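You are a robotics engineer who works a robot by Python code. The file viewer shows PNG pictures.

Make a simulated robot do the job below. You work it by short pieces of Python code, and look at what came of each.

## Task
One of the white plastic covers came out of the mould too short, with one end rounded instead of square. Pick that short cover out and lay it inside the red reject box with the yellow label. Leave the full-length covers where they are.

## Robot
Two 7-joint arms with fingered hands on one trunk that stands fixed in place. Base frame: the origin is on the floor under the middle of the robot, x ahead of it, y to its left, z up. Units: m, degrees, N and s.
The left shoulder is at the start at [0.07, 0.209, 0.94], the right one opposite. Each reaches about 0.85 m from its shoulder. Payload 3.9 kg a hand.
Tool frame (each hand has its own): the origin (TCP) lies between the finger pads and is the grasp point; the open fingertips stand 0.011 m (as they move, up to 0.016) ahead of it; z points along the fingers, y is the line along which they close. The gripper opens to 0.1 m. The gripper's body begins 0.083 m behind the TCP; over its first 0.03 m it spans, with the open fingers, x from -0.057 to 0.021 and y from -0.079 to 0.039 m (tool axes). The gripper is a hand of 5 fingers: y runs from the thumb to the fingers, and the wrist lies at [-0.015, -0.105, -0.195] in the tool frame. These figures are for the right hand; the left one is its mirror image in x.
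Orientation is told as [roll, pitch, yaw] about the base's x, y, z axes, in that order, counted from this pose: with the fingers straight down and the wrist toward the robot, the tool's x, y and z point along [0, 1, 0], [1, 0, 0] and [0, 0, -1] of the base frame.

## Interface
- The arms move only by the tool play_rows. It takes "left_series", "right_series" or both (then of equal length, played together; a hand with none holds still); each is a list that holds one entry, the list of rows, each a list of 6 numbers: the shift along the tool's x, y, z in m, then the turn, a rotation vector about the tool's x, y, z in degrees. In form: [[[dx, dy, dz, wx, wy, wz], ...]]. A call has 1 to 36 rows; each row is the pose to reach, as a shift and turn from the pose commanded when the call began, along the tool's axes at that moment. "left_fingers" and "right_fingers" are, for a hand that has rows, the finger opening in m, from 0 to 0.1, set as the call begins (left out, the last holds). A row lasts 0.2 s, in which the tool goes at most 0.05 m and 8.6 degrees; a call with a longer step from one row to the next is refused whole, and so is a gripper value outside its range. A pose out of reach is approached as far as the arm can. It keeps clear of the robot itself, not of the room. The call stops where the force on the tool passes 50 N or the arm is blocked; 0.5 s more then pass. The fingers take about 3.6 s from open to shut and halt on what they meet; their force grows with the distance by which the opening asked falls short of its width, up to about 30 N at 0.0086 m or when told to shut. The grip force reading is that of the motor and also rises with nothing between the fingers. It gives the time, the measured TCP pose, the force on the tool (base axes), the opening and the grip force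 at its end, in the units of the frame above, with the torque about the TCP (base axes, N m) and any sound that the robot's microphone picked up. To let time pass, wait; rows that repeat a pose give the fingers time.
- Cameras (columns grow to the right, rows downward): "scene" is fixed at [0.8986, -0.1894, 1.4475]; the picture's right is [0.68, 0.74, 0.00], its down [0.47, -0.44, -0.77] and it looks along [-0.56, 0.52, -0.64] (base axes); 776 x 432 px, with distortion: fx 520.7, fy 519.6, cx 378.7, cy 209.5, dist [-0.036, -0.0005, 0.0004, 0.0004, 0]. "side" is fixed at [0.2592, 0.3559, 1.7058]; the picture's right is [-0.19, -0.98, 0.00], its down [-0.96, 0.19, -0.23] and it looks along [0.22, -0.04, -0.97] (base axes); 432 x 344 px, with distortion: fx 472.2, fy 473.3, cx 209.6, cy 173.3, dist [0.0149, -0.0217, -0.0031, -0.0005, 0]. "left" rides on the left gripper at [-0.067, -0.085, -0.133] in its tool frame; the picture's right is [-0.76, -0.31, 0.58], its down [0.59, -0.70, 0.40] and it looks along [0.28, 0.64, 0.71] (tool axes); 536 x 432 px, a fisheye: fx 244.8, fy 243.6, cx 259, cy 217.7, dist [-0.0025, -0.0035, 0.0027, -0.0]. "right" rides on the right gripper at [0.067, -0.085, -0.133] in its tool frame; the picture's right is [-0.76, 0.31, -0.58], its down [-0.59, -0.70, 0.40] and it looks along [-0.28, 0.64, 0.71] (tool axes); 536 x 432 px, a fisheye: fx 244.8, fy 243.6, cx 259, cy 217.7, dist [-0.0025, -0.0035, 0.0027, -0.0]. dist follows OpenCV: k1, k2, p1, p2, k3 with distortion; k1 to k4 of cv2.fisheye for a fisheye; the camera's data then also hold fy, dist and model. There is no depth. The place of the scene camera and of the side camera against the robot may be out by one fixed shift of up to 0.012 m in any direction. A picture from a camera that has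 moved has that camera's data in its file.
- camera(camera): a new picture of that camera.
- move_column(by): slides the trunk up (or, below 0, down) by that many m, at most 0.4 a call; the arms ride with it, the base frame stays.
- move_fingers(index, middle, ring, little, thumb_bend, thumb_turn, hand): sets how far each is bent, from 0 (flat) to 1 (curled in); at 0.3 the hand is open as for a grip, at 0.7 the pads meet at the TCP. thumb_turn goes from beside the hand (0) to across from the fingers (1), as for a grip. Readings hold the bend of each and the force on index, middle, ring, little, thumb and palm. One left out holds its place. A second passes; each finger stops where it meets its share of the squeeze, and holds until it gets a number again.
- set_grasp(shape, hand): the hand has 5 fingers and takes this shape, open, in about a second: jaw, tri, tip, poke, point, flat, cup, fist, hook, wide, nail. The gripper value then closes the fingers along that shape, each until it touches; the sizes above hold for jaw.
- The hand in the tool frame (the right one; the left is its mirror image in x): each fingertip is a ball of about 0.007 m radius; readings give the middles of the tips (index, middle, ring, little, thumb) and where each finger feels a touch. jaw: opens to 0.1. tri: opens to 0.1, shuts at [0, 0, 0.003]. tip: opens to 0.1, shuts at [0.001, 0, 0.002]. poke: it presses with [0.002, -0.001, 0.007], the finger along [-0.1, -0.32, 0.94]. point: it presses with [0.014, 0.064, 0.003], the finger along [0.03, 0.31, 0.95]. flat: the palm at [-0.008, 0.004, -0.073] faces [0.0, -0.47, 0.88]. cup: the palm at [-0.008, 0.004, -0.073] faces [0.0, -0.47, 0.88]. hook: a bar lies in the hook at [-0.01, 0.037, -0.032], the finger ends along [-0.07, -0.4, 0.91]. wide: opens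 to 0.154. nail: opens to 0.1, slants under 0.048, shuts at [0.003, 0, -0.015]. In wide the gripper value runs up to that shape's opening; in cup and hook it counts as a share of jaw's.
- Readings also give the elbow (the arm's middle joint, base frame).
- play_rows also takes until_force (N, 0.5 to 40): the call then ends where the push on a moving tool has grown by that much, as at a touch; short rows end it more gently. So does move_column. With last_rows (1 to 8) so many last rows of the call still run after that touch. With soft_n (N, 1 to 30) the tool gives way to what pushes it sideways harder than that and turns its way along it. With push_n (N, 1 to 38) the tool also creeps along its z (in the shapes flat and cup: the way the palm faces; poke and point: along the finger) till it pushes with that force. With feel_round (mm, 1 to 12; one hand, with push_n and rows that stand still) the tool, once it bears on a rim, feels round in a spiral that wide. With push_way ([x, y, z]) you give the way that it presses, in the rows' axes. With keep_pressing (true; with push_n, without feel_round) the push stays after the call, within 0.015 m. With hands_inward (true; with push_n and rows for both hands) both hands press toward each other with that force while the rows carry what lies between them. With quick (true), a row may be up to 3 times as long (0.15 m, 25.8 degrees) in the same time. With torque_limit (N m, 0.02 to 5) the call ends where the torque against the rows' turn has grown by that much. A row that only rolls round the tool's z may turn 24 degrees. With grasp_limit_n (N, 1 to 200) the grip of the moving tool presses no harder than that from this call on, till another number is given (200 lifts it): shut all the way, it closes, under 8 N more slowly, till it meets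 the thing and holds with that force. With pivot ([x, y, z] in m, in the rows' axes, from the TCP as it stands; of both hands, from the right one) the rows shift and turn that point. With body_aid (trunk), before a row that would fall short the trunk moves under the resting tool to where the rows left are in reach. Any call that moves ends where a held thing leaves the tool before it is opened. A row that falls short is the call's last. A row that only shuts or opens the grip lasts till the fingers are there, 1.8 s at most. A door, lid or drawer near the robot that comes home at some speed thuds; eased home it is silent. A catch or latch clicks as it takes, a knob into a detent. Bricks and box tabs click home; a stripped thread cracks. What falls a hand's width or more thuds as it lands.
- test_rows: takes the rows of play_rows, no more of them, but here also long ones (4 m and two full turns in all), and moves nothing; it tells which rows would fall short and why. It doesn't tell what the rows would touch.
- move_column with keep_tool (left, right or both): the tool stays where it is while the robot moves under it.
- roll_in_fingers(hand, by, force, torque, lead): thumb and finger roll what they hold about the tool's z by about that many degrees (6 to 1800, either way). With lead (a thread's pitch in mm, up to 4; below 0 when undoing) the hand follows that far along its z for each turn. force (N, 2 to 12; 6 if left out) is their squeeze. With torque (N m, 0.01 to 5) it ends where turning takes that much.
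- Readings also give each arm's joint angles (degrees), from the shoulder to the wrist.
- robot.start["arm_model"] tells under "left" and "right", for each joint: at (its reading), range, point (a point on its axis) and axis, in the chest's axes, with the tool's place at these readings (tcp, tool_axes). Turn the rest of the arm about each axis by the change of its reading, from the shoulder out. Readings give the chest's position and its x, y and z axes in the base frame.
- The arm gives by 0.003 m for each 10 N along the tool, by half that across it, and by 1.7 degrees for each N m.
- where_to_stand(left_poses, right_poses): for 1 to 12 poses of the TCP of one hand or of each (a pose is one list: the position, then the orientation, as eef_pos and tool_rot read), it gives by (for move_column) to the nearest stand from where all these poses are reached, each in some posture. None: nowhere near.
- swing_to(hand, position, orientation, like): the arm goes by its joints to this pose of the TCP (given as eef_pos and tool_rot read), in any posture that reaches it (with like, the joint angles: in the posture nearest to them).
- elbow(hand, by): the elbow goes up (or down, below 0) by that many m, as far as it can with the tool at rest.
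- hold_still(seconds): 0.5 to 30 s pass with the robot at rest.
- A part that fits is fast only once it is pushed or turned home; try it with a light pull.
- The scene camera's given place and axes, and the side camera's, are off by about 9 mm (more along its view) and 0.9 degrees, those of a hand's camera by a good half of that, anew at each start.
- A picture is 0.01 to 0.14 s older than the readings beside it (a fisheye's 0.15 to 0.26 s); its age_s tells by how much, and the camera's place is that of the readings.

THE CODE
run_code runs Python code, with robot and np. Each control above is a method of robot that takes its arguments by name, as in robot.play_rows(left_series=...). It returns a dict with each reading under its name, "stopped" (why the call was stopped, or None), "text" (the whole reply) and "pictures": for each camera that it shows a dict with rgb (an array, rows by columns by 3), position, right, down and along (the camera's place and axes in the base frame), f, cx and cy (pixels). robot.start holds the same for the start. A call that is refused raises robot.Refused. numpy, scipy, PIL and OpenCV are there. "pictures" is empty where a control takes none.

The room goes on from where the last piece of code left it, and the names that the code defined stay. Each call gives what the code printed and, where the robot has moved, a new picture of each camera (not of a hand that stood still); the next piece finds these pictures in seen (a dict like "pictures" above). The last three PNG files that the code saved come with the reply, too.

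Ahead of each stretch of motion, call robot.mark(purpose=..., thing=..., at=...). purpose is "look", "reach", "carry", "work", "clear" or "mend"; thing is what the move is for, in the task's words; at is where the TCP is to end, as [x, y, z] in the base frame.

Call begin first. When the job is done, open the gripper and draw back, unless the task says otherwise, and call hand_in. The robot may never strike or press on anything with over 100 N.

Request:
begin()

```text
The code runs in /workdir/runs/start0.
time_s: 0.0
left_eef_pos: [0.2555, 0.5333, 1.0378]
left_tool_rot: [0.0, -0.1, 0.0]
left_ft_force: [-0.8, 0.7, 0.1]
left_ft_torque: [-0.02, -0.05, 0.0]
left_finger_gap: 0.0996
left_finger_force: 0.1
left_shape: jaw
left_bend: [0.3, 0.3, 0.3, 0.3, 0.3, 0.98]
left_finger forces: [0.0, 0.0, 0.0, 0.0, 0.0, 0.0]
left_fingertips: [[-0.0063, 0.0546, -0.0002], [0.011, 0.0568, 0.0035], [0.0275, 0.0582, 0.0005], [0.0431, 0.0539, -0.0207], [0.0004, -0.0581, 0.0033]]
left_joint angles: [144.8, -2.7, -106.3, 98.1, -157.7, 130.2, 32.4]
left_elbow: [0.2315, 0.2231, 1.1812]
right_eef_pos: [0.4157, 0.119, 1.0036]
right_tool_rot: [-0.1, 0.0, 39.1]
right_ft_force: [0.7, 0.6, -0.5]
right_ft_torque: [0.02, 0.0, 0.05]
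right_finger_gap: 0.1002
right_finger_force: 0.1
right_shape: jaw
right_bend: [0.3, 0.3, 0.3, 0.3, 0.3, 0.98]
right_finger forces: [0.0, 0.0, 0.1, 0.0, 0.0, 0.0]
right_fingertips: [[0.0062, 0.055, -0.0004], [-0.0108, 0.0577, 0.0036], [-0.0283, 0.0569, -0.0003], [-0.0421, 0.0531, -0.0208], [0.0004, -0.0583, 0.0028]]
right_joint angles: [147.5, 19.0, 75.5, 99.2, 101.7, 70.6, -159.5]
right_elbow: [0.231, -0.2747, 1.1747]
trunk travel left (down, up): [-0.582, 0.258]
chest position: [0.0005, 0.0007, 0.9412]
chest axes: [[1.0, 0.0, 0.0], [0.0, 1.0, 0.0], [0.0, 0.0, 1.0]]
at 0 s; pictures: scene, right, left, side
```

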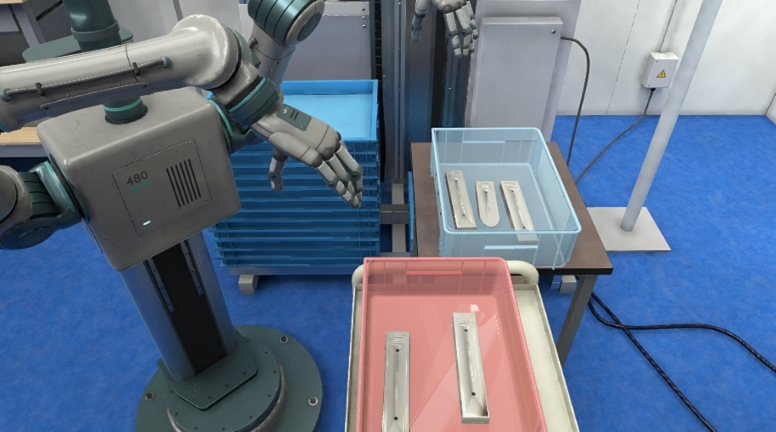

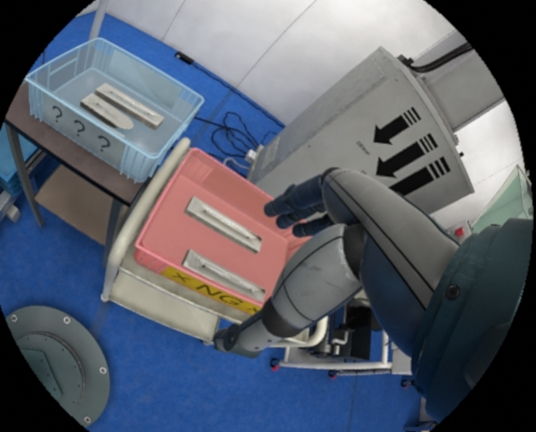

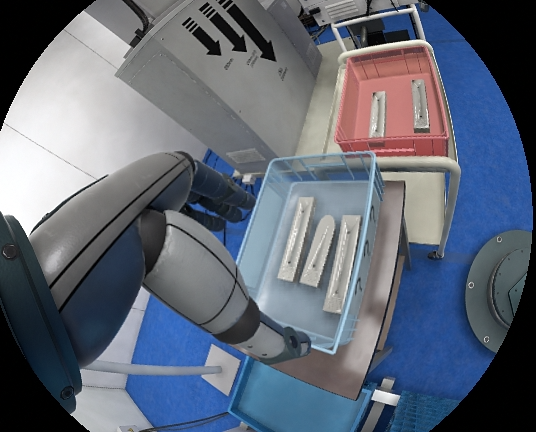

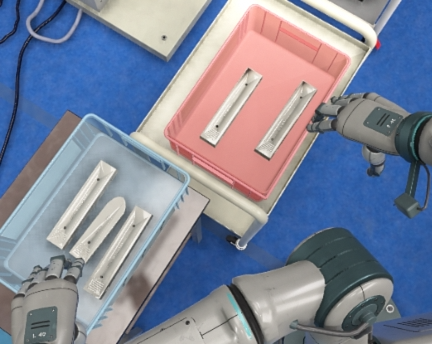

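```python
import cv2, os
from PIL import Image
print(robot.start.keys())
P=robot.start['pictures']
for k,v in P.items():
    print(k,{a:b for a,b in v.items() if a!='rgb'})
print(robot.start['arm_model'])
def crop(pic,x0,y0,x1,y1,s,name):
    im=pic['rgb'][y0:y1,x0:x1]
    im=cv2.resize(im,None,fx=s,fy=s,interpolation=cv2.INTER_CUBIC)
    Image.fromarray(im).save(name)
crop(P['scene'],410,110,610,290,5,'a.png')
crop(P['side'],0,100,220,344,4,'b.png')
crop(P['left'],220,130,420,380,4,'c.png')
```

```text
dict_keys(['stopped', 'text', 'time_s', 'left_eef_pos', 'left_tool_rot', 'left_ft_force', 'left_ft_torque', 'left_finger_gap', 'left_finger_force', 'left_shape', 'left_bend', 'left_finger forces', 'left_fingertips', 'left_joint angles', 'left_elbow', 'right_eef_pos', 'right_tool_rot', 'right_ft_force', 'right_ft_torque', 'right_finger_gap', 'right_finger_force', 'right_shape', 'right_bend', 'right_finger forces', 'right_fingertips', 'right_joint angles', 'right_elbow', 'trunk travel left (down, up)', 'chest position', 'chest axes', 'pictures', 'arm_model'])
scene {'position': array([ 0.8986, -0.1894,  1.4475]), 'right': array([0.6779, 0.7351, 0.    ]), 'down': array([ 0.473 , -0.4361, -0.7656]), 'along': array([-0.5628,  0.519 , -0.6434]), 'f': 520.7, 'cx': 378.7, 'cy': 209.5, 'fy': 519.6, 'dist': array([-0.036 , -0.0005,  0.0004,  0.0004,  0.    ]), 'model': 'radial', 'age_s': 0.059}
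right {'position': array([0.3082, 0.1185, 1.1366]), 'right': array([ 0.7148, -0.3948,  0.5773]), 'down': array([-0.1756, -0.9003, -0.3983]), 'along': array([ 0.677 ,  0.1833, -0.7129]), 'f': 244.8, 'cx': 259.0, 'cy': 217.7, 'fy': 243.6, 'dist': array([-0.0025, -0.0035,  0.0027, -0.    ]), 'model': 'fisheye', 'age_s': 0.183}
left {'position': array([0.1714, 0.4677, 1.1712]), 'right': array([-0.3061, -0.7568, -0.5775]), 'down': array([-0.7032,  0.5886, -0.3988]), 'along': array([ 0.6417,  0.2841, -0.7123]), 'f': 244.8, 'cx': 259.0, 'cy': 217.7, 'fy': 243.6, 'dist': array([-0.0025, -0.0035,  0.0027, -0.    ]), 'model': 'fisheye', 'age_s': 0.23}
side {'position': array([0.2592, 0.3559, 1.7058]), 'right': array([-0.1916, -0.9815,  0.    ]), 'down': array([-0.956 ,  0.1866, -0.2265]), 'along': array([ 0.2223, -0.0434, -0.974 ]), 'f': 472.2, 'cx': 209.6, 'cy': 173.3, 'fy': 473.3, 'dist': array([ 0.0149, -0.0217, -0.0031, -0.0005,  0.    ]), 'model': 'radial', 'age_s': 0.055}
{'left': {'at': [144.76, -2.68, -106.25, 98.11, -157.67, 130.22, 32.38], 'range': [[-66.0, 170.0], [-23.0, 147.0], [-147.0, 147.0], [2.0, 144.0], [-164.0, 164.0], [-164.0, 164.0], [-172.0, 172.0]], 'point': [[0.07, 0.1395, 0.0], [0.07, 0.2087, 0.0], [0.1198, 0.2047, 0.0705], [0.2301, 0.2237, 0.2409], [0.2158, 0.3294, 0.2745], [0.1512, 0.5484, 0.2931], [0.1843, 0.5484, 0.2492]], 'axis': [[0.0, -1.0, 0.0], [-0.8167, 0.0, 0.5771], [-0.5764, 0.0468, -0.8158], [-0.7916, -0.2796, 0.5433], [0.282, -0.956, -0.0811], [-0.6714, -0.7314, 0.1197], [-0.602, -0.0006, 0.7985]], 'slides': [False, False, False, False, False, False, False], 'tcp': [0.2564, 0.5335, 0.0981], 'tool_axes': [[-0.0001, 1.0, 0.0006], [1.0, 0.0001, 0.0002], [0.0002, 0.0006, -1.0]]}, 'right': {'at': [147.5, 18.97, 75.47, 99.2, 101.65, 70.6, -159.5],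 'range': [[-66.0, 170.0], [-23.0, 147.0], [-147.0, 147.0], [2.0, 144.0], [-164.0, 164.0], [-164.0, 164.0], [-172.0, 172.0]], 'point': [[0.07, -0.1395, 0.0], [0.07, -0.2088, 0.0], [0.1139, -0.2369, 0.0689], [0.2277, -0.2752, 0.2337], [0.2761, -0.1774, 0.2578], [0.3436, 0.0415, 0.2581], [0.3693, 0.0624, 0.2142]], 'axis': [[0.0, -1.0, 0.0], [0.8434, 0.0, -0.5373], [0.5081, -0.3251, 0.7976], [-0.7726, 0.2372, 0.5889], [0.2945, 0.9557, 0.0013], [-0.4649, 0.6674, -0.5818], [0.4678, 0.3794, -0.7983]], 'slides': [False, False, False, False, False, False, False], 'tcp': [0.4159, 0.1195, 0.0632], 'tool_axes': [[-0.6297, 0.7768, 0.0002], [0.7768, 0.6297, 0.0006], [0.0003, 0.0005, -1.0]]}}
at 0 s; pictures: a.png, b.png, c.png
```

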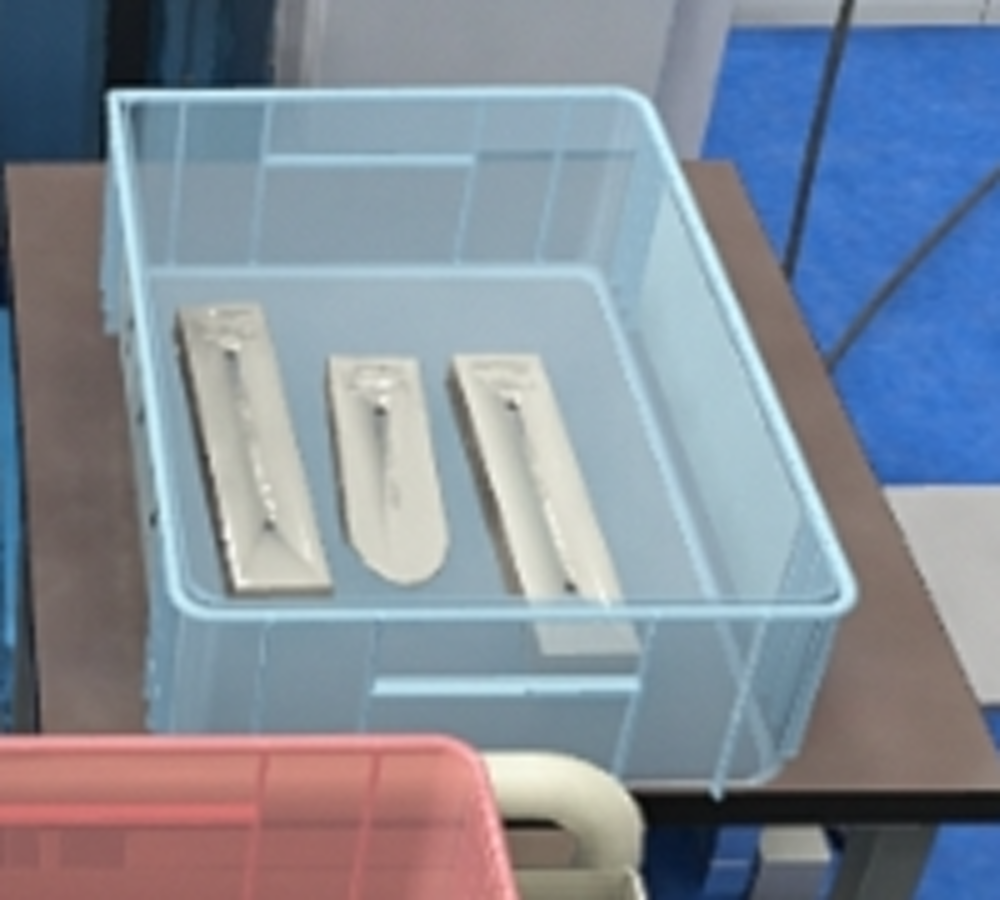

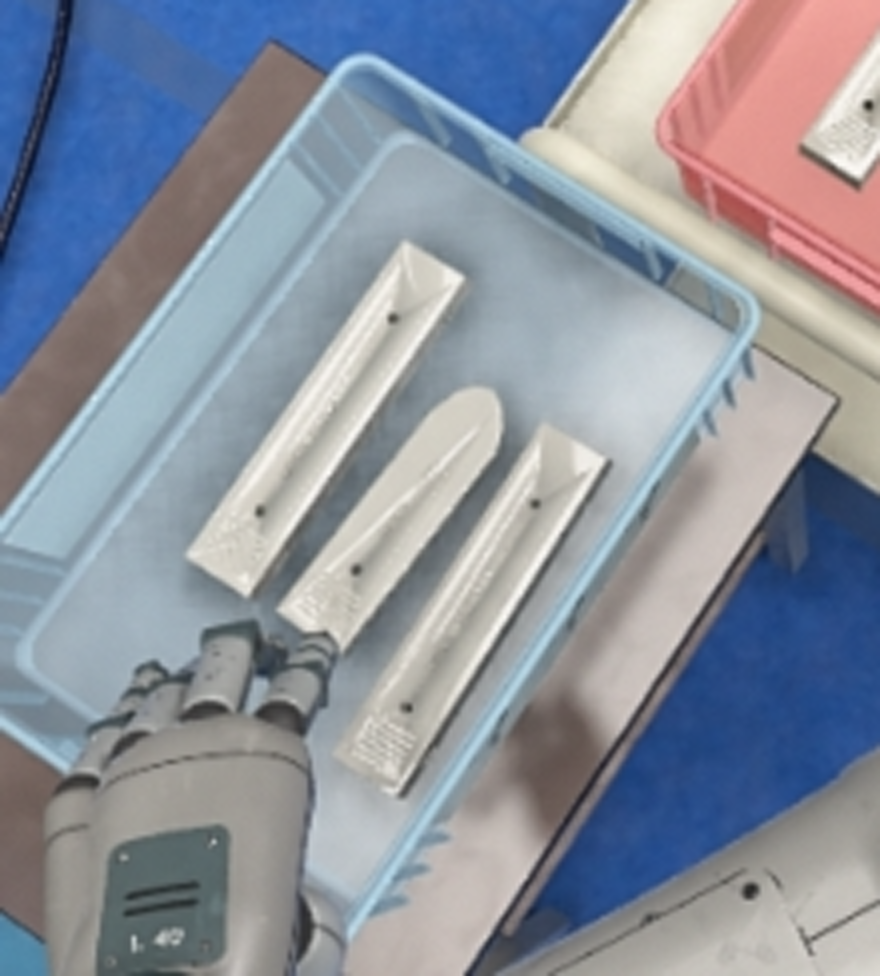

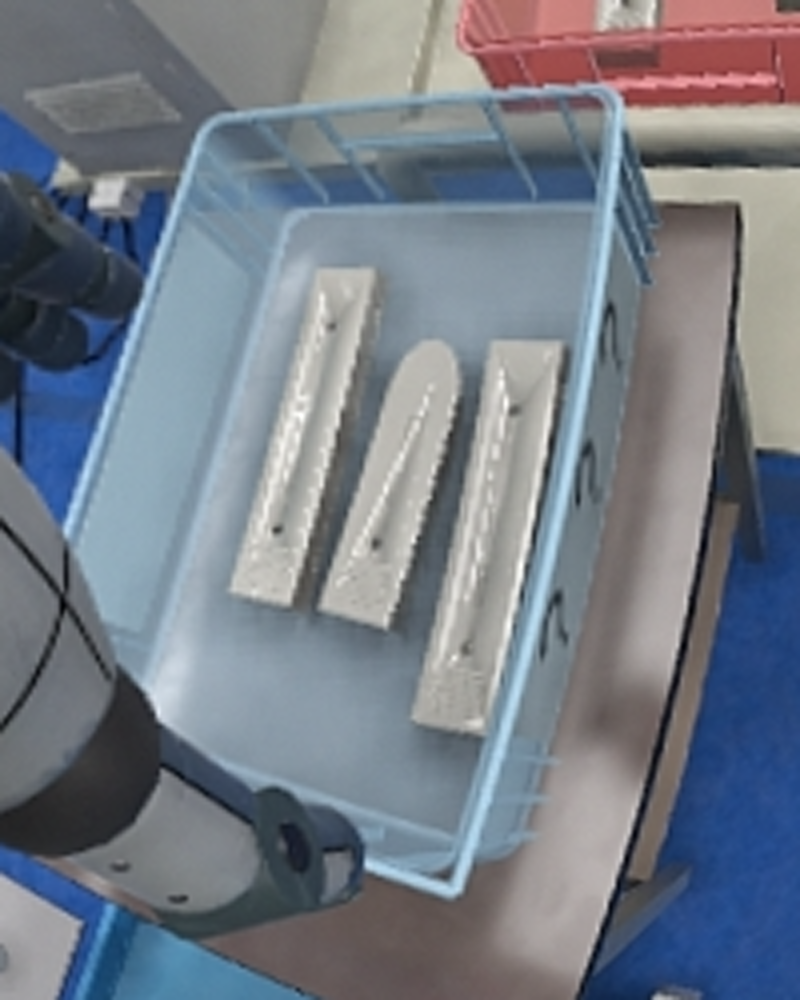

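```python
from scipy.spatial.transform import Rotation as Rot
from scipy.optimize import least_squares
np.set_printoptions(precision=4,suppress=True,linewidth=150)
def KK(p): return np.array([[p['f'],0,p['cx']],[0,p['fy'],p['cy']],[0,0,1.]])
def RR(p):
    M=np.array([p['right'],p['down'],p['along']]).T
    u,s,v=np.linalg.svd(M); return u@v
def ray(p,uv):
    a=np.array(uv,float).reshape(1,1,2)
    if p['model']=='fisheye': n=cv2.fisheye.undistortPoints(a,KK(p),np.array(p['dist']))
    else: n=cv2.undistortPoints(a,KK(p),np.array(p['dist']))
    d=RR(p)@np.array([*n.ravel(),1.]); return np.array(p['position']),d/np.linalg.norm(d)
def proj(p,X):
    X=np.atleast_2d(X); c=(X-np.array(p['position']))@RR(p)
    if p['model']=='fisheye':
        r=np.hypot(c[:,0],c[:,1]); th=np.arctan2(r,c[:,2]); k=p['dist']
        td=th*(1+k[0]*th**2+k[1]*th**4+k[2]*th**6+k[3]*th**8)
        return np.c_[p['f']*td*c[:,0]/r+p['cx'],p['fy']*td*c[:,1]/r+p['cy']]
    return cv2.projectPoints(c,np.zeros(3),np.zeros(3),KK(p),np.array(p['dist']))[0].reshape(-1,2)
def tri(obs):
    A=np.zeros((3,3));b=np.zeros(3)
    rs=[ray(p,uv) for p,uv in obs]
    for o,d in rs:
        M=np.eye(3)-np.outer(d,d);A+=M;b+=M@o
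    X=np.linalg.solve(A,b)
    return X,np.array([np.linalg.norm(np.cross(X-o,d)) for o,d in rs])
def onz(p,uv,z):
    o,d=ray(p,uv); return o+d*(z-o[2])/d[2]
def un(x0,y0,s): return lambda u,v:(x0+(u+.5)/s-.5,y0+(v+.5)/s-.5)
A=un(410,110,5);B=un(0,100,4);C=un(220,130,4)
pts={'near_h1':(A(232,352),B(406,707),C(466,648)),'near_h2':(A(268,525),B(535,503),C(515,409)),
'short_h':(A(381,410),B(357,570),C(376,543)),'far_h1':(A(514,405),B(260,511),C(277,529)),'far_h2':(A(570,587),B(393,318),C(331,325)),
'short_c_far':(A(415,360),B(277,611),C(320,609)),'short_c_near':(A(333,360),None,C(388,628)),'short_tip':(A(405,582),B(487,391),C(437,340)),
'near_c1':(A(183,308),B(400,797),None),'near_c2':(A(260,304),B(336,757),C(414,720)),'near_c3':(A(332,587),B(547,424),C(492,341)),'near_c4':(A(236,590),B(608,460),C(563,342)),
'far_c1':(A(456,356),B(248,597),C(292,605)),'far_c2':(A(538,355),B(188,556),C(232,592)),'far_c3':(A(638,652),B(405,241),C(318,269)),'far_c4':(A(542,655),B(466,277),C(376,269)),
'rim_near_r':(A(185,605),B(752,308),C(612,95)),'rim_far_r':(A(848,605),B(355,60),C(208,122)),'rim_near_l':(A(113,95),None,C(455,890)),}
for k,v in pts.items():
    ob=[(P[n],uv) for n,uv in zip(['scene','side','left'],v) if uv is not None]
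    print(k,*tri(ob), tri(ob[:2])[0])
crop(P['scene'],340,240,590,432,4,'a.png')
crop(P['side'],120,0,390,260,4,'b.png')
crop(P['right'],10,20,330,360,3,'c.png')
```

```text
near_h1 [0.3131 0.57   0.7345] [0.015  0.0029 0.0136] [0.3193 0.5714 0.742 ]
near_h2 [0.4025 0.4902 0.7339] [0.0145 0.0024 0.0131] [0.4077 0.4924 0.7407]
short_h [0.3863 0.5857 0.733 ] [0.0154 0.0032 0.0134] [0.3917 0.5865 0.7421]
far_h1 [0.4256 0.6306 0.7333] [0.0155 0.0033 0.0134] [0.4306 0.6304 0.7437]
far_h2 [0.5137 0.5485 0.7339] [0.0149 0.0027 0.0129] [0.5176 0.5498 0.7428]
short_c_far [0.3731 0.6285 0.7311] [0.015  0.003  0.0135] [0.3787 0.6287 0.7409]
short_c_near [0.3447 0.6042 0.7289] [0.0153 0.0153] [0.3447 0.6042 0.7289]
short_tip [0.4646 0.5045 0.7326] [0.014  0.0017 0.0141] [0.4693 0.507  0.7403]
near_c1 [0.278  0.5824 0.7391] [0.0097 0.0097] [0.278  0.5824 0.7391]
near_c2 [0.2961 0.6087 0.7328] [0.0158 0.0033 0.0138] [0.3025 0.6097 0.741 ]
near_c3 [0.4437 0.4796 0.7317] [0.0162 0.0041 0.0129] [0.4486 0.4814 0.7392]
near_c4 [0.418  0.4506 0.732 ] [0.0153 0.0031 0.0132] [0.4233 0.4529 0.7386]
far_c1 [0.3839 0.6424 0.7313] [0.0165 0.0031 0.0142] [0.3893 0.6428 0.7414]
far_c2 [0.4099 0.6704 0.7313] [0.016  0.0035 0.0138] [0.4152 0.6695 0.7426]
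far_c3 [0.5544 0.5373 0.7325] [0.0151 0.0033 0.0127] [0.558 0.538 0.742]
far_c4 [0.5286 0.5087 0.7319] [0.0152 0.0035 0.0129] [0.5327 0.5096 0.7413]
rim_near_r [0.4636 0.3616 0.8095] [0.0132 0.003  0.0128] [0.4687 0.3639 0.8162]
rim_far_r [0.6298 0.5335 0.8101] [0.0145 0.0029 0.0117] [0.6318 0.5351 0.8179]
rim_near_l [0.2058 0.6007 0.8106] [0.0137 0.0137] [0.2058 0.6007 0.8106]
at 0 s; pictures: a.png, b.png, c.png
```

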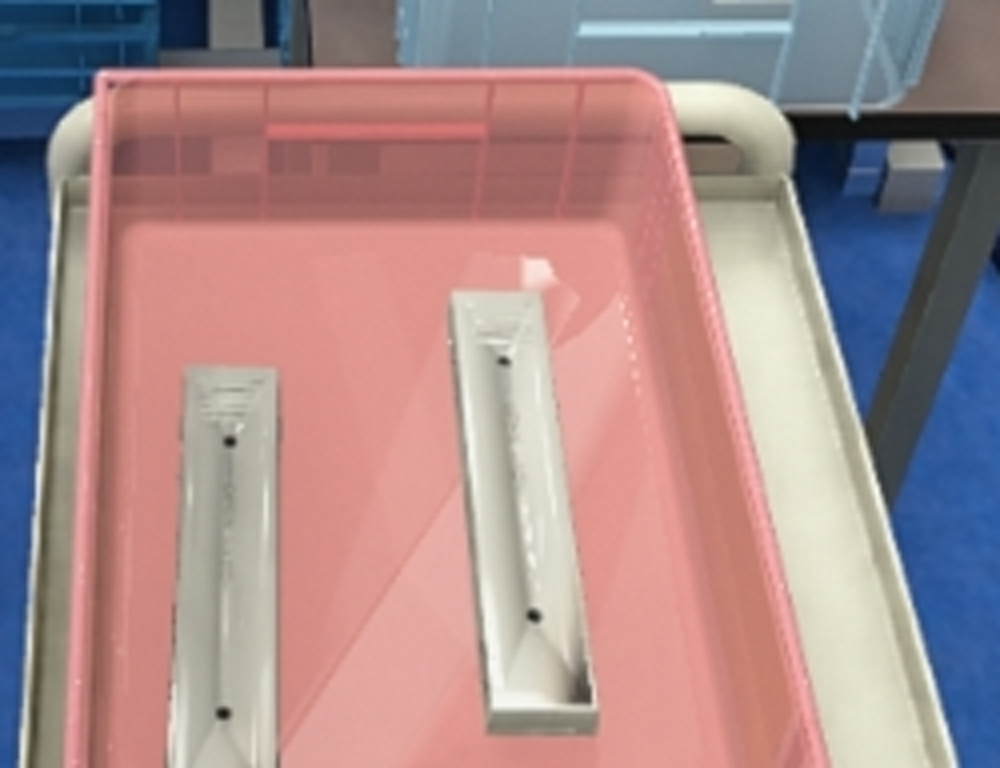

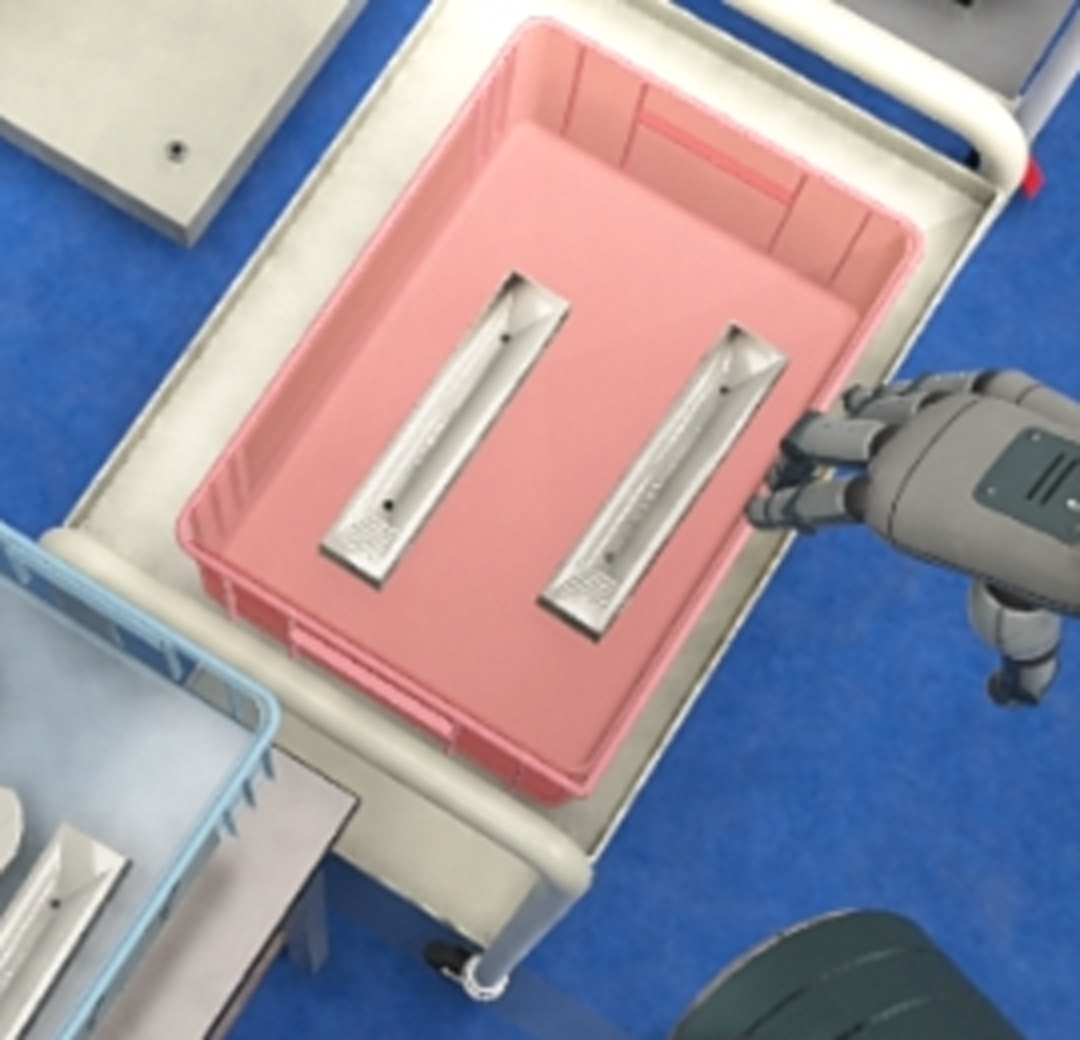

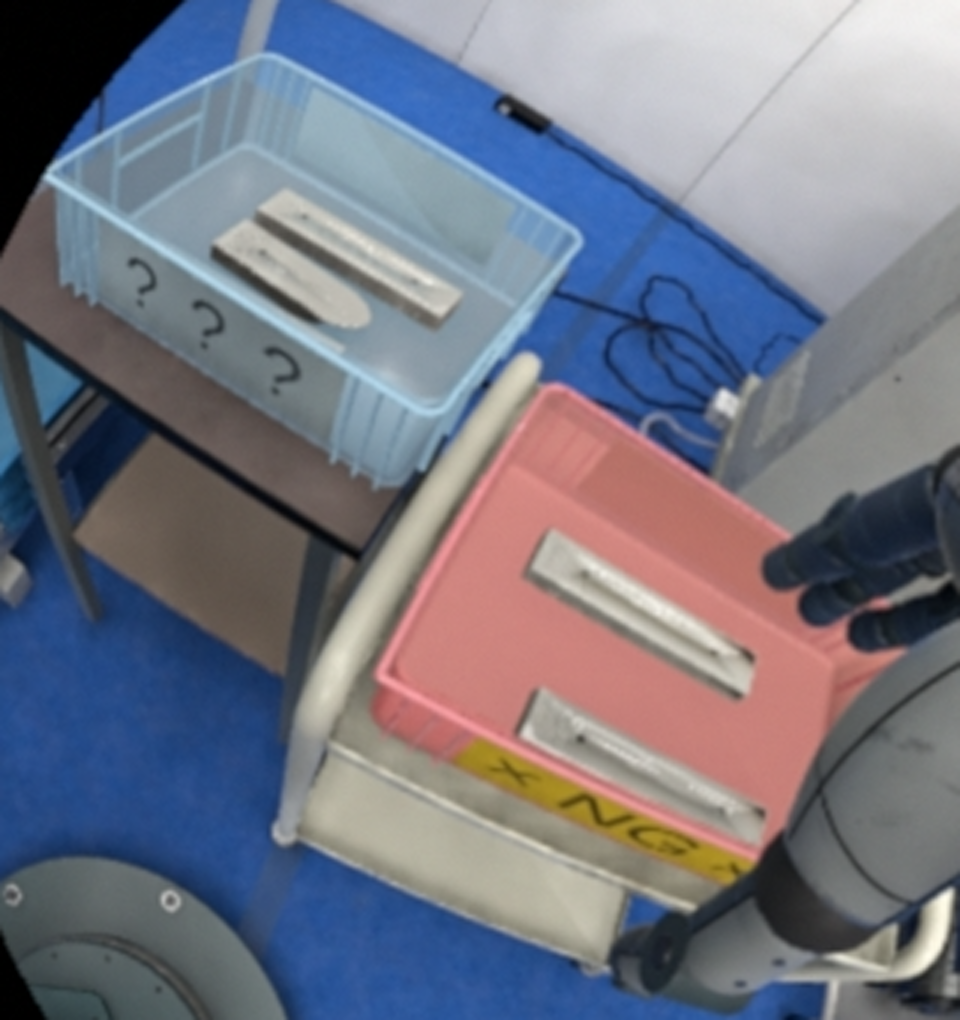

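```python
R0=np.array([[0,1,0],[1,0,0],[0,0,-1.]]).T
def toolR(rpy): return Rot.from_euler('xyz',rpy,degrees=True).as_matrix()@R0
def rpyof(R): return Rot.from_matrix(R@R0.T).as_euler('xyz',degrees=True)
def tips(r,h): return np.array(r[h+'_eef_pos'])+np.array(r[h+'_fingertips'])@toolR(r[h+'_tool_rot']).T
def cropm(pic,x0,y0,x1,y1,s,X=None):
    im=cv2.resize(np.ascontiguousarray(pic['rgb'][y0:y1,x0:x1]),None,fx=s,fy=s,interpolation=cv2.INTER_CUBIC)
    if X is not None:
        for i,(u,v) in enumerate(proj(pic,X)):
            c=(int(round((u-x0+.5)*s-.5)),int(round((v-y0+.5)*s-.5)))
            cv2.circle(im,c,3,(255,0,0),-1); cv2.putText(im,str(i),(c[0]+4,c[1]-4),0,.45,(255,255,0),1)
    return im
def save(im,n): Image.fromarray(im).save(n)
S=robot.start
T=np.r_[tips(S,'left'),tips(S,'right')]
print(T)
save(np.hstack([cropm(P['scene'],250,110,380,220,5,T),cropm(P['scene'],390,0,500,110,5,T)]),'a.png')
save(np.hstack([cropm(P['side'],0,234,110,344,5,T),cropm(P['side'],290,80,400,190,5,T)]),'b.png')
save(cropm(P['left'],320,30,470,180,6),'c.png')
```

```text
[[0.3101 0.527  1.0381]
 [0.3123 0.5443 1.0344]
 [0.3137 0.5608 1.0374]
 [0.3094 0.5764 1.0586]
 [0.1974 0.5337 1.0344]
 [0.4545 0.1585 1.004 ]
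 [0.4673 0.147  1.    ]
 [0.4777 0.1329 1.0039]
 [0.4834 0.1198 1.0245]
 [0.3702 0.0825 1.0008]]
at 0 s; pictures: a.png, b.png, c.png
```

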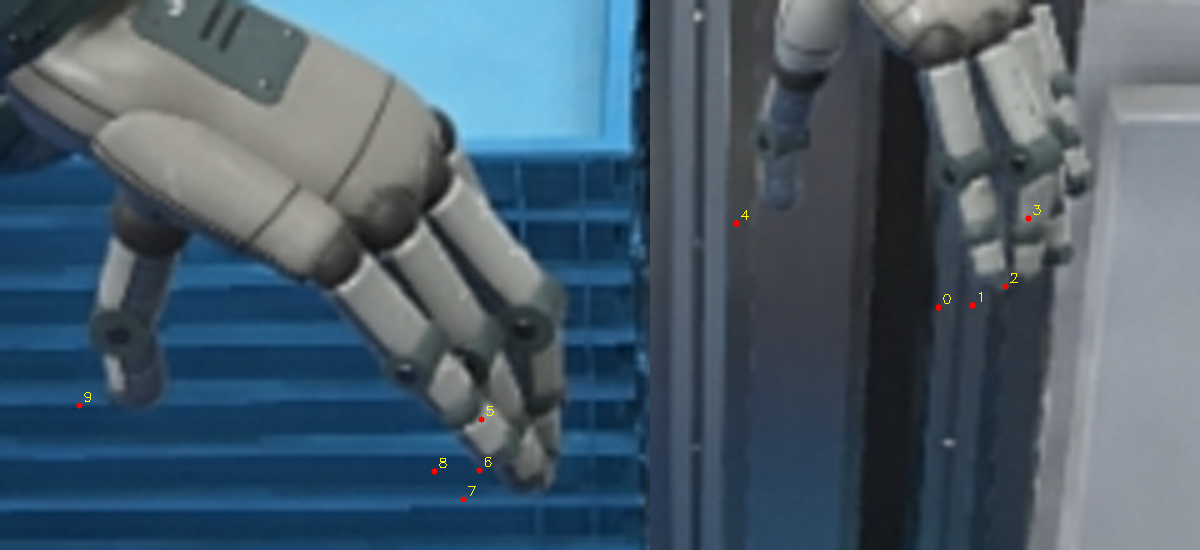

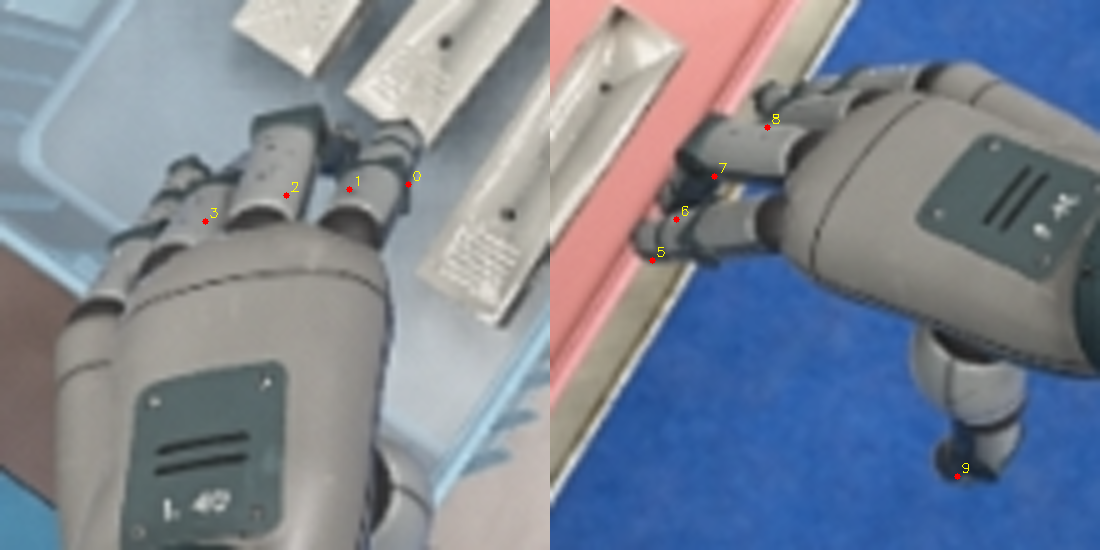

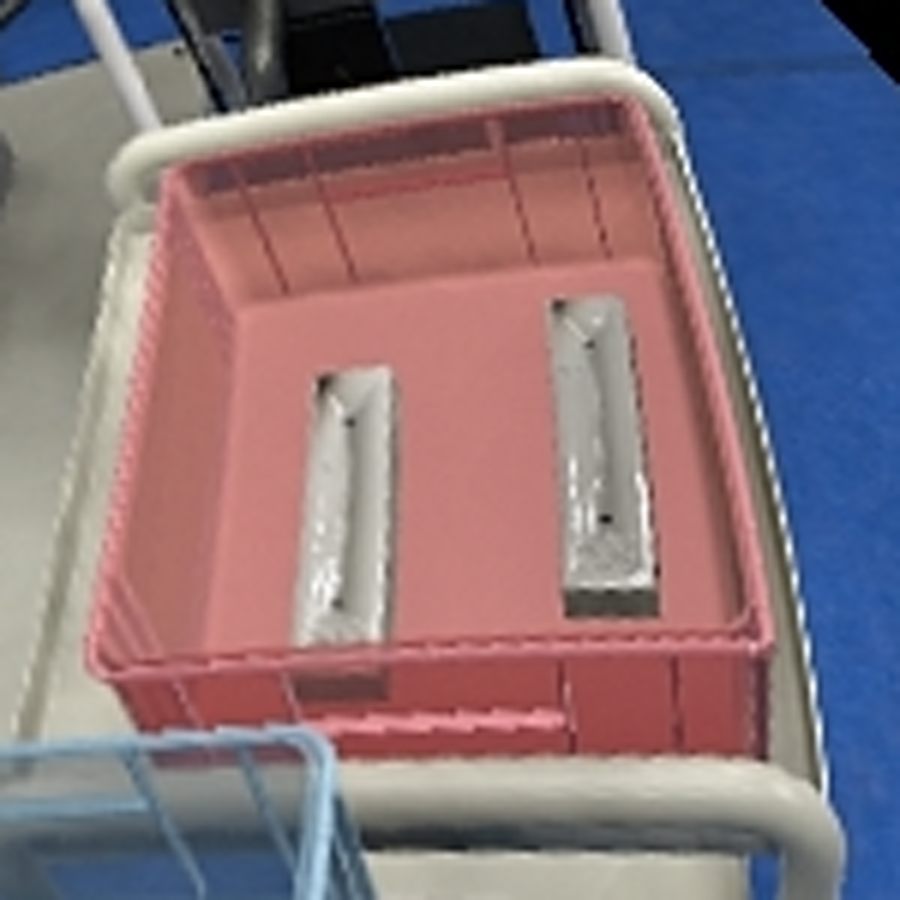

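```python
save(cropm(P['left'],150,140,350,380,4,tips(S,'left')),'a.png')
save(cropm(P['right'],190,150,370,380,4,tips(S,'right')),'b.png')
save(cropm(P['right'],60,60,180,150,9),'c.png')
```

```text
at 0 s; pictures: a.png, b.png, c.png
```

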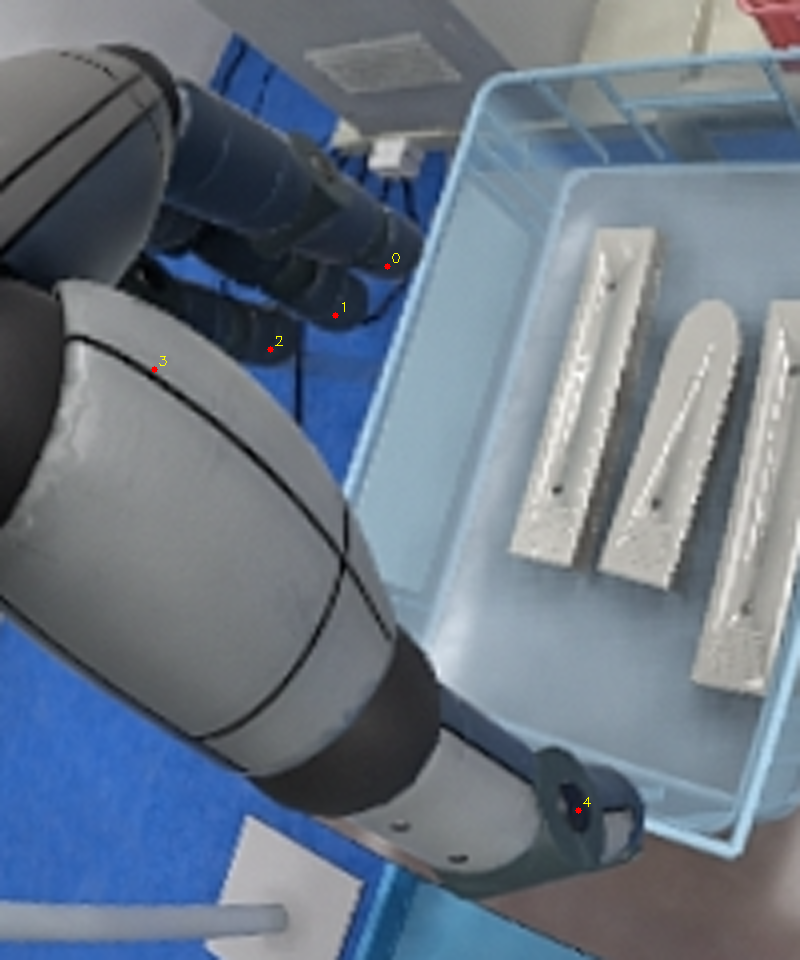

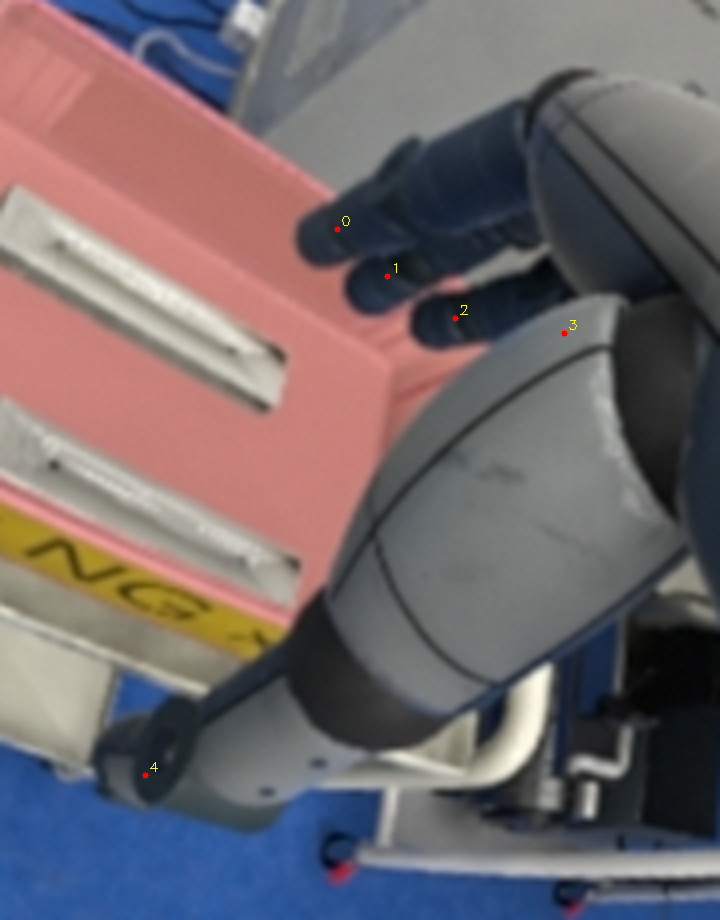

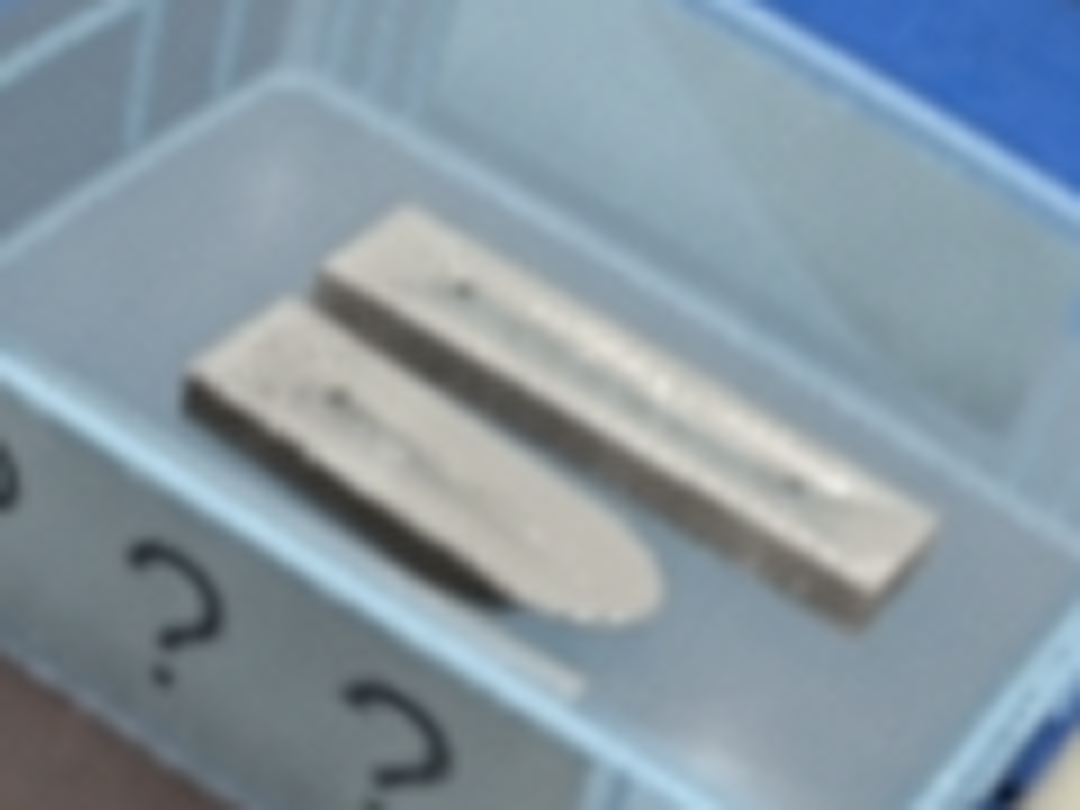

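```python
A2=un(340,240,4);B2=un(120,0,4);D=un(10,20,3);C2=un(320,30,6);D2=un(60,60,9)
obs={k:{n:uv for n,uv in zip(['scene','side','left'],v) if uv is not None} for k,v in pts.items()}
for k,uv in {'far_h1':D2(462,290),'far_h2':D2(795,484),'short_h':D2(337,398),'far_c1':D2(320,270),'far_c2':D2(408,203),'far_c3':D2(942,520),'far_c4':D2(872,597),'short_c_far':D2(287,297),'short_c_near':D2(188,371),'rim_near_r':D(428,410),'rim_far_r':D(578,238),'rim_near_l':D(50,175)}.items(): obs[k]['right']=uv
obs['rim_far_l']={'scene':A(635,95),'right':D(268,56)}
def add(k,a,b,c,d): obs[k]={n:uv for n,uv in zip(['scene','side','left','right'],[a,b,c,d]) if uv is not None}
add('rn_h1',A2(230,441),B2(610,555),C2(606,519),D(580,738))
add('rn_h2',A2(223,713),B2(724,390),C2(590,344),None)
add('rf_h1',A2(503,360),B2(388,505),C2(338,603),D(586,574))
add('rf_h2',A2(534,615),B2(506,338),C2(351,422),None)
add('rn_c1',A2(186,368),B2(597,630),C2(657,586),D(522,730))
add('rn_c2',A2(277,368),B2(540,596),C2(565,589),D(541,688))
add('rn_c3',None,B2(735,324),C2(549,299),D(766,810))
add('rn_c4',None,B2(789,358),C2(625,296),None)
add('rf_c1',A2(452,292),B2(379,580),None,D(528,568))
add('rf_c2',A2(541,292),B2(322,543),None,D(552,530))
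add('rf_c3',A2(597,708),B2(514,271),C2(316,373),D(756,657))
add('rf_c4',A2(489,709),B2(570,306),C2(392,367),D(745,691))
add('red_nl',A2(101,75),B2(590,788),C2(770,645),D(380,675))
add('red_fl',A2(657,78),B2(181,535),C2(95,665),D(553,387))
add('red_fr',None,B2(535,18),C2(170,175),None)
add('red_nr',None,B2(918,237),C2(632,98),None)
E=un(250,110,5);E2=un(390,0,5);F2=un(290,80,5);F1=un(0,234,5);G=un(150,140,4);H=un(190,150,4)
known=[('scene',T[9],E(135,385),1.),('scene',T[4],E2(780-650,192),1.),('scene',T[0],E2(990-650,272),1.),('scene',T[1],E2(1023-650,270),1.5),('scene',T[7],E(525,470),1.5),
('side',T[9],F2(955-550,457),1.5),('side',T[5],F2(650-550,237),1.5),
('left',T[0],G(392,248),1.5),('left',T[1],G(338,300),1.5),('left',T[2],G(272,335),1.5),('left',T[4],G(595,803),3),
('right',T[5],H(326,236),1.5),('right',T[6],H(375,283),1.5),('right',T[7],H(440,320),1.5),('right',T[9],H(135,765),3)]
cams=['scene','side','left','right']
def adj(p,x):
    q=dict(p); R=RR(p); q['position']=np.array(p['position'])+R@x[:3]
    R2=R@Rot.from_rotvec(x[3:6]).as_matrix(); q['right'],q['down'],q['along']=R2.T; return q
views={c:(c,P[c]) for c in cams}
def BA():
    keys=list(obs)
    X0=np.array([tri([(views[n][1],uv) for n,uv in obs[k].items()])[0] for k in keys])
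    def res(x):
        cx={c:x[6*i:6*i+6] for i,c in enumerate(cams)}
        Q={n:adj(p,cx[c]) for n,(c,p) in views.items()}
        X=x[24:].reshape(-1,3); r=[]
        for n in views:
            ii=[i for i,k in enumerate(keys) if n in obs[k]]
            if ii: r.append(((proj(Q[n],X[ii])-np.array([obs[keys[i]][n] for i in ii]))/np.array([[.3 if '_h' in keys[i] else (.6 if '_c' in keys[i] else 1.3)] for i in ii])).ravel())
        for n,Xk,uv,s in known: r.append((proj(Q[n],Xk)[0]-uv)/s)
        for c in cams:
            f=1 if c in('scene','side') else .5
            r.append(cx[c][:3]/(.008*f)); r.append(cx[c][3:]/np.radians(.7*f))
        return np.concatenate(r)
    s=least_squares(res,np.r_[np.zeros(24),X0.ravel()],loss='soft_l1',x_scale=.01)
    cx={c:s.x[6*i:6*i+6] for i,c in enumerate(cams)}
    cov=np.linalg.inv(s.jac.T@s.jac); sd=np.sqrt(np.diag(cov))[24:].reshape(-1,3)
    print('rms',np.sqrt(np.mean(s.fun**2)),np.abs(s.fun).max())
    for c in cams: print(c,cx[c][:3],np.degrees(cx[c][3:]))
    W=dict(zip(keys,s.x[24:].reshape(-1,3)))
    for k,d in zip(keys,sd): print(k,W[k],d)
    return cx,W
CX,W=BA()
Q={c:adj(P[c],CX[c]) for c in cams}
```

```text
rms 0.5299731009164634 2.7648196523990505
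scene [-0.0082  0.005   0.0045] [-0.2293 -0.7361  0.6678]
side [0.0012 0.0063 0.0043] [-0.1128  0.0316 -0.4371]
left [-0.0014  0.002   0.006 ] [-0.3269 -0.0108 -0.1131]
right [ 0.0013 -0.0008 -0.0067] [ 0.1213  0.1789 -0.1619]
near_h1 [0.3051 0.5668 0.7228] [0.0017 0.0015 0.0025]
near_h2 [0.3953 0.487  0.7226] [0.0016 0.0013 0.0022]
short_h [0.3782 0.5826 0.7221] [0.0017 0.0015 0.0023]
far_h1 [0.417  0.6276 0.7225] [0.0018 0.0017 0.0025]
far_h2 [0.5056 0.5461 0.723 ] [0.0017 0.0016 0.0024]
short_c_far [0.3648 0.6253 0.7209] [0.0019 0.0019 0.0029]
short_c_near [0.3372 0.5987 0.7189] [0.0019 0.0021 0.0028]
short_tip [0.457  0.5016 0.7216] [0.0024 0.0025 0.0038]
near_c1 [0.2629 0.5772 0.72  ] [0.0022 0.0024 0.0034]
near_c2 [0.2877 0.6055 0.7211] [0.0019 0.0019 0.0031]
near_c3 [0.4364 0.4767 0.7205] [0.0018 0.0016 0.0025]
near_c4 [0.4111 0.4473 0.7207] [0.0017 0.0014 0.0024]
far_c1 [0.3752 0.6393 0.7205] [0.0019 0.002  0.0029]
far_c2 [0.4013 0.6671 0.7215] [0.002  0.0021 0.003 ]
far_c3 [0.5466 0.5349 0.7215] [0.0019 0.0018 0.0026]
far_c4 [0.5208 0.5062 0.7206] [0.0018 0.0016 0.0025]
rim_near_r [0.4568 0.359  0.7993] [0.002  0.0017 0.0027]
rim_far_r [0.6215 0.5324 0.7983] [0.0024 0.0025 0.0032]
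rim_near_l [0.1997 0.5958 0.7997] [0.0026 0.0029 0.0039]
rim_far_l [0.3681 0.768  0.8008] [0.0036 0.0079 0.0054]
rn_h1 [0.5305 0.1616 0.7028] [0.0017 0.0012 0.0023]
rn_h2 [0.6145 0.077  0.7014] [0.002  0.0014 0.0026]
rf_h1 [0.582  0.2755 0.7033] [0.0018 0.0013 0.0023]
rf_h2 [0.6678 0.1924 0.7014] [0.0021 0.0015 0.0026]
rn_c1 [0.491  0.1757 0.7016] [0.0018 0.0017 0.0025]
rn_c2 [0.5168 0.2028 0.701 ] [0.0018 0.0013 0.0025]
rn_c3 [0.6514 0.0634 0.7037] [0.0032 0.002  0.0042]
rn_c4 [0.6258 0.0368 0.702 ] [0.0032 0.0027 0.0049]
rf_c1 [0.5409 0.2889 0.7002] [0.0018 0.0014 0.0027]
rf_c2 [0.5686 0.3158 0.702 ] [0.0019 0.0016 0.0027]
rf_c3 [0.7081 0.1793 0.7012] [0.0024 0.0017 0.0029]
rf_c4 [0.681  0.1517 0.7001] [0.0023 0.0016 0.0028]
red_nl [0.3934 0.2143 0.781 ] [0.0018 0.0017 0.0031]
red_fl [0.5615 0.3895 0.7802] [0.0023 0.0021 0.003 ]
red_fr [0.8176 0.1515 0.7743] [0.0071 0.004  0.0087]
red_nr [ 0.6505 -0.0217  0.7789] [0.0052 0.0048 0.0077]
at 0 s; pictures: none, as the robot has not moved
```

```python
def hgt(q,X,uv):
    o,d=ray(q,uv); t=np.dot(X[:2]-o[:2],d[:2])/np.dot(d[:2],d[:2]); return X[2]-(o+t*d)[2]
for q,k,top,bot in [('scene','rf_c4',A2(489,709),A2(489,734)),('left','rn_c1',C2(657,586),C2(657,615)),('right','far_c4',D2(872,597),D2(855,633)),('right','short_c_near',D2(188,371),D2(185,412))]:
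    print(k,hgt(Q[q],W[k],bot)-hgt(Q[q],W[k],top))
ax=W['far_c4']-W['far_c1'];ax[2]=0;ax/=np.linalg.norm(ax); nx=np.array([-ax[1],ax[0],0]); print(ax,np.degrees(np.arctan2(nx[1],nx[0])))
c0=(W['short_c_far']+W['short_c_near'])/2
sa=W['short_tip']-c0; print(c0,np.linalg.norm(sa),np.degrees(np.arctan2(sa[1],sa[0])))
for k in W: print(k,np.array([(W[k]-c0)@ax,(W[k]-c0)@nx]))
def ortho(q,c,z,hw=.15,hh=.1,s=3000,grid=True):
    u,v=np.meshgrid(np.arange(-hw,hw,1/s),np.arange(hh,-hh,-1/s))
    X=np.array([c[0],c[1],z])+u.reshape(-1,1)*ax+v.reshape(-1,1)*nx
    m=proj(q,X).astype(np.float32).reshape(*u.shape,2)
    im=cv2.remap(np.ascontiguousarray(q['rgb']),m[...,0],m[...,1],cv2.INTER_CUBIC)
    if grid:
        for a in np.arange(-hw,hw,.01):
            for b in np.arange(-hh,hh,.01):
                cv2.circle(im,(int(round((a+hw)*s)),int(round((hh-b)*s))),3 if abs(a)+abs(b)<1e-6 else 1,(255,0,0),-1)
    return im
cc=c0+ax*.07
for n,f in [('side','a.png'),('left','b.png'),('scene','c.png')]: save(ortho(Q[n],cc,.721),f)
```

```text
rf_c4 0.018329761889203877
rn_c1 0.017392882630283713
far_c4 0.014867753680858575
short_c_near 0.0147887587568718
[ 0.7381 -0.6747  0.    ] 47.56918872696198
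[0.351  0.612  0.7199] 0.15309909599025898 -46.15804775090222
near_h1 [-0.0034 -0.0643]
near_h2 [ 0.117  -0.0624]
short_h [ 0.0399 -0.0033]
far_h1 [0.0382 0.0561]
far_h2 [0.1585 0.0557]
short_c_far [0.0012 0.0192]
short_c_near [-0.0012 -0.0192]
short_tip [ 0.1528 -0.01  ]
near_c1 [-0.0415 -0.0851]
near_c2 [-0.0423 -0.0475]
near_c3 [ 0.1543 -0.0422]
near_c4 [ 0.1554 -0.081 ]
far_c1 [-0.0005  0.0365]
far_c2 [-0.0001  0.0746]
far_c3 [0.1964 0.075 ]
far_c4 [0.1967 0.0365]
rim_near_r [ 0.2488 -0.1154]
rim_far_r [0.2534 0.1237]
rim_near_l [-0.1007 -0.114 ]
rim_far_l [-0.0926  0.1267]
rn_h1 [ 0.4363 -0.2113]
rn_h2 [ 0.5554 -0.2171]
rf_h1 [ 0.3975 -0.0925]
rf_h2 [ 0.5169 -0.0959]
rn_c1 [ 0.3977 -0.2275]
rn_c2 [ 0.3984 -0.1902]
rn_c3 [ 0.5918 -0.2022]
rn_c4 [ 0.5909 -0.2391]
rf_c1 [ 0.3581 -0.1103]
rf_c2 [ 0.3604 -0.0718]
rf_c3 [ 0.5555 -0.0784]
rf_c4 [ 0.5541 -0.1172]
red_nl [ 0.2996 -0.265 ]
red_fl [ 0.3055 -0.0222]
red_fr [ 0.6551 -0.025 ]
red_nr [ 0.6486 -0.2657]
at 0 s; pictures: a.png, b.png, c.png
```

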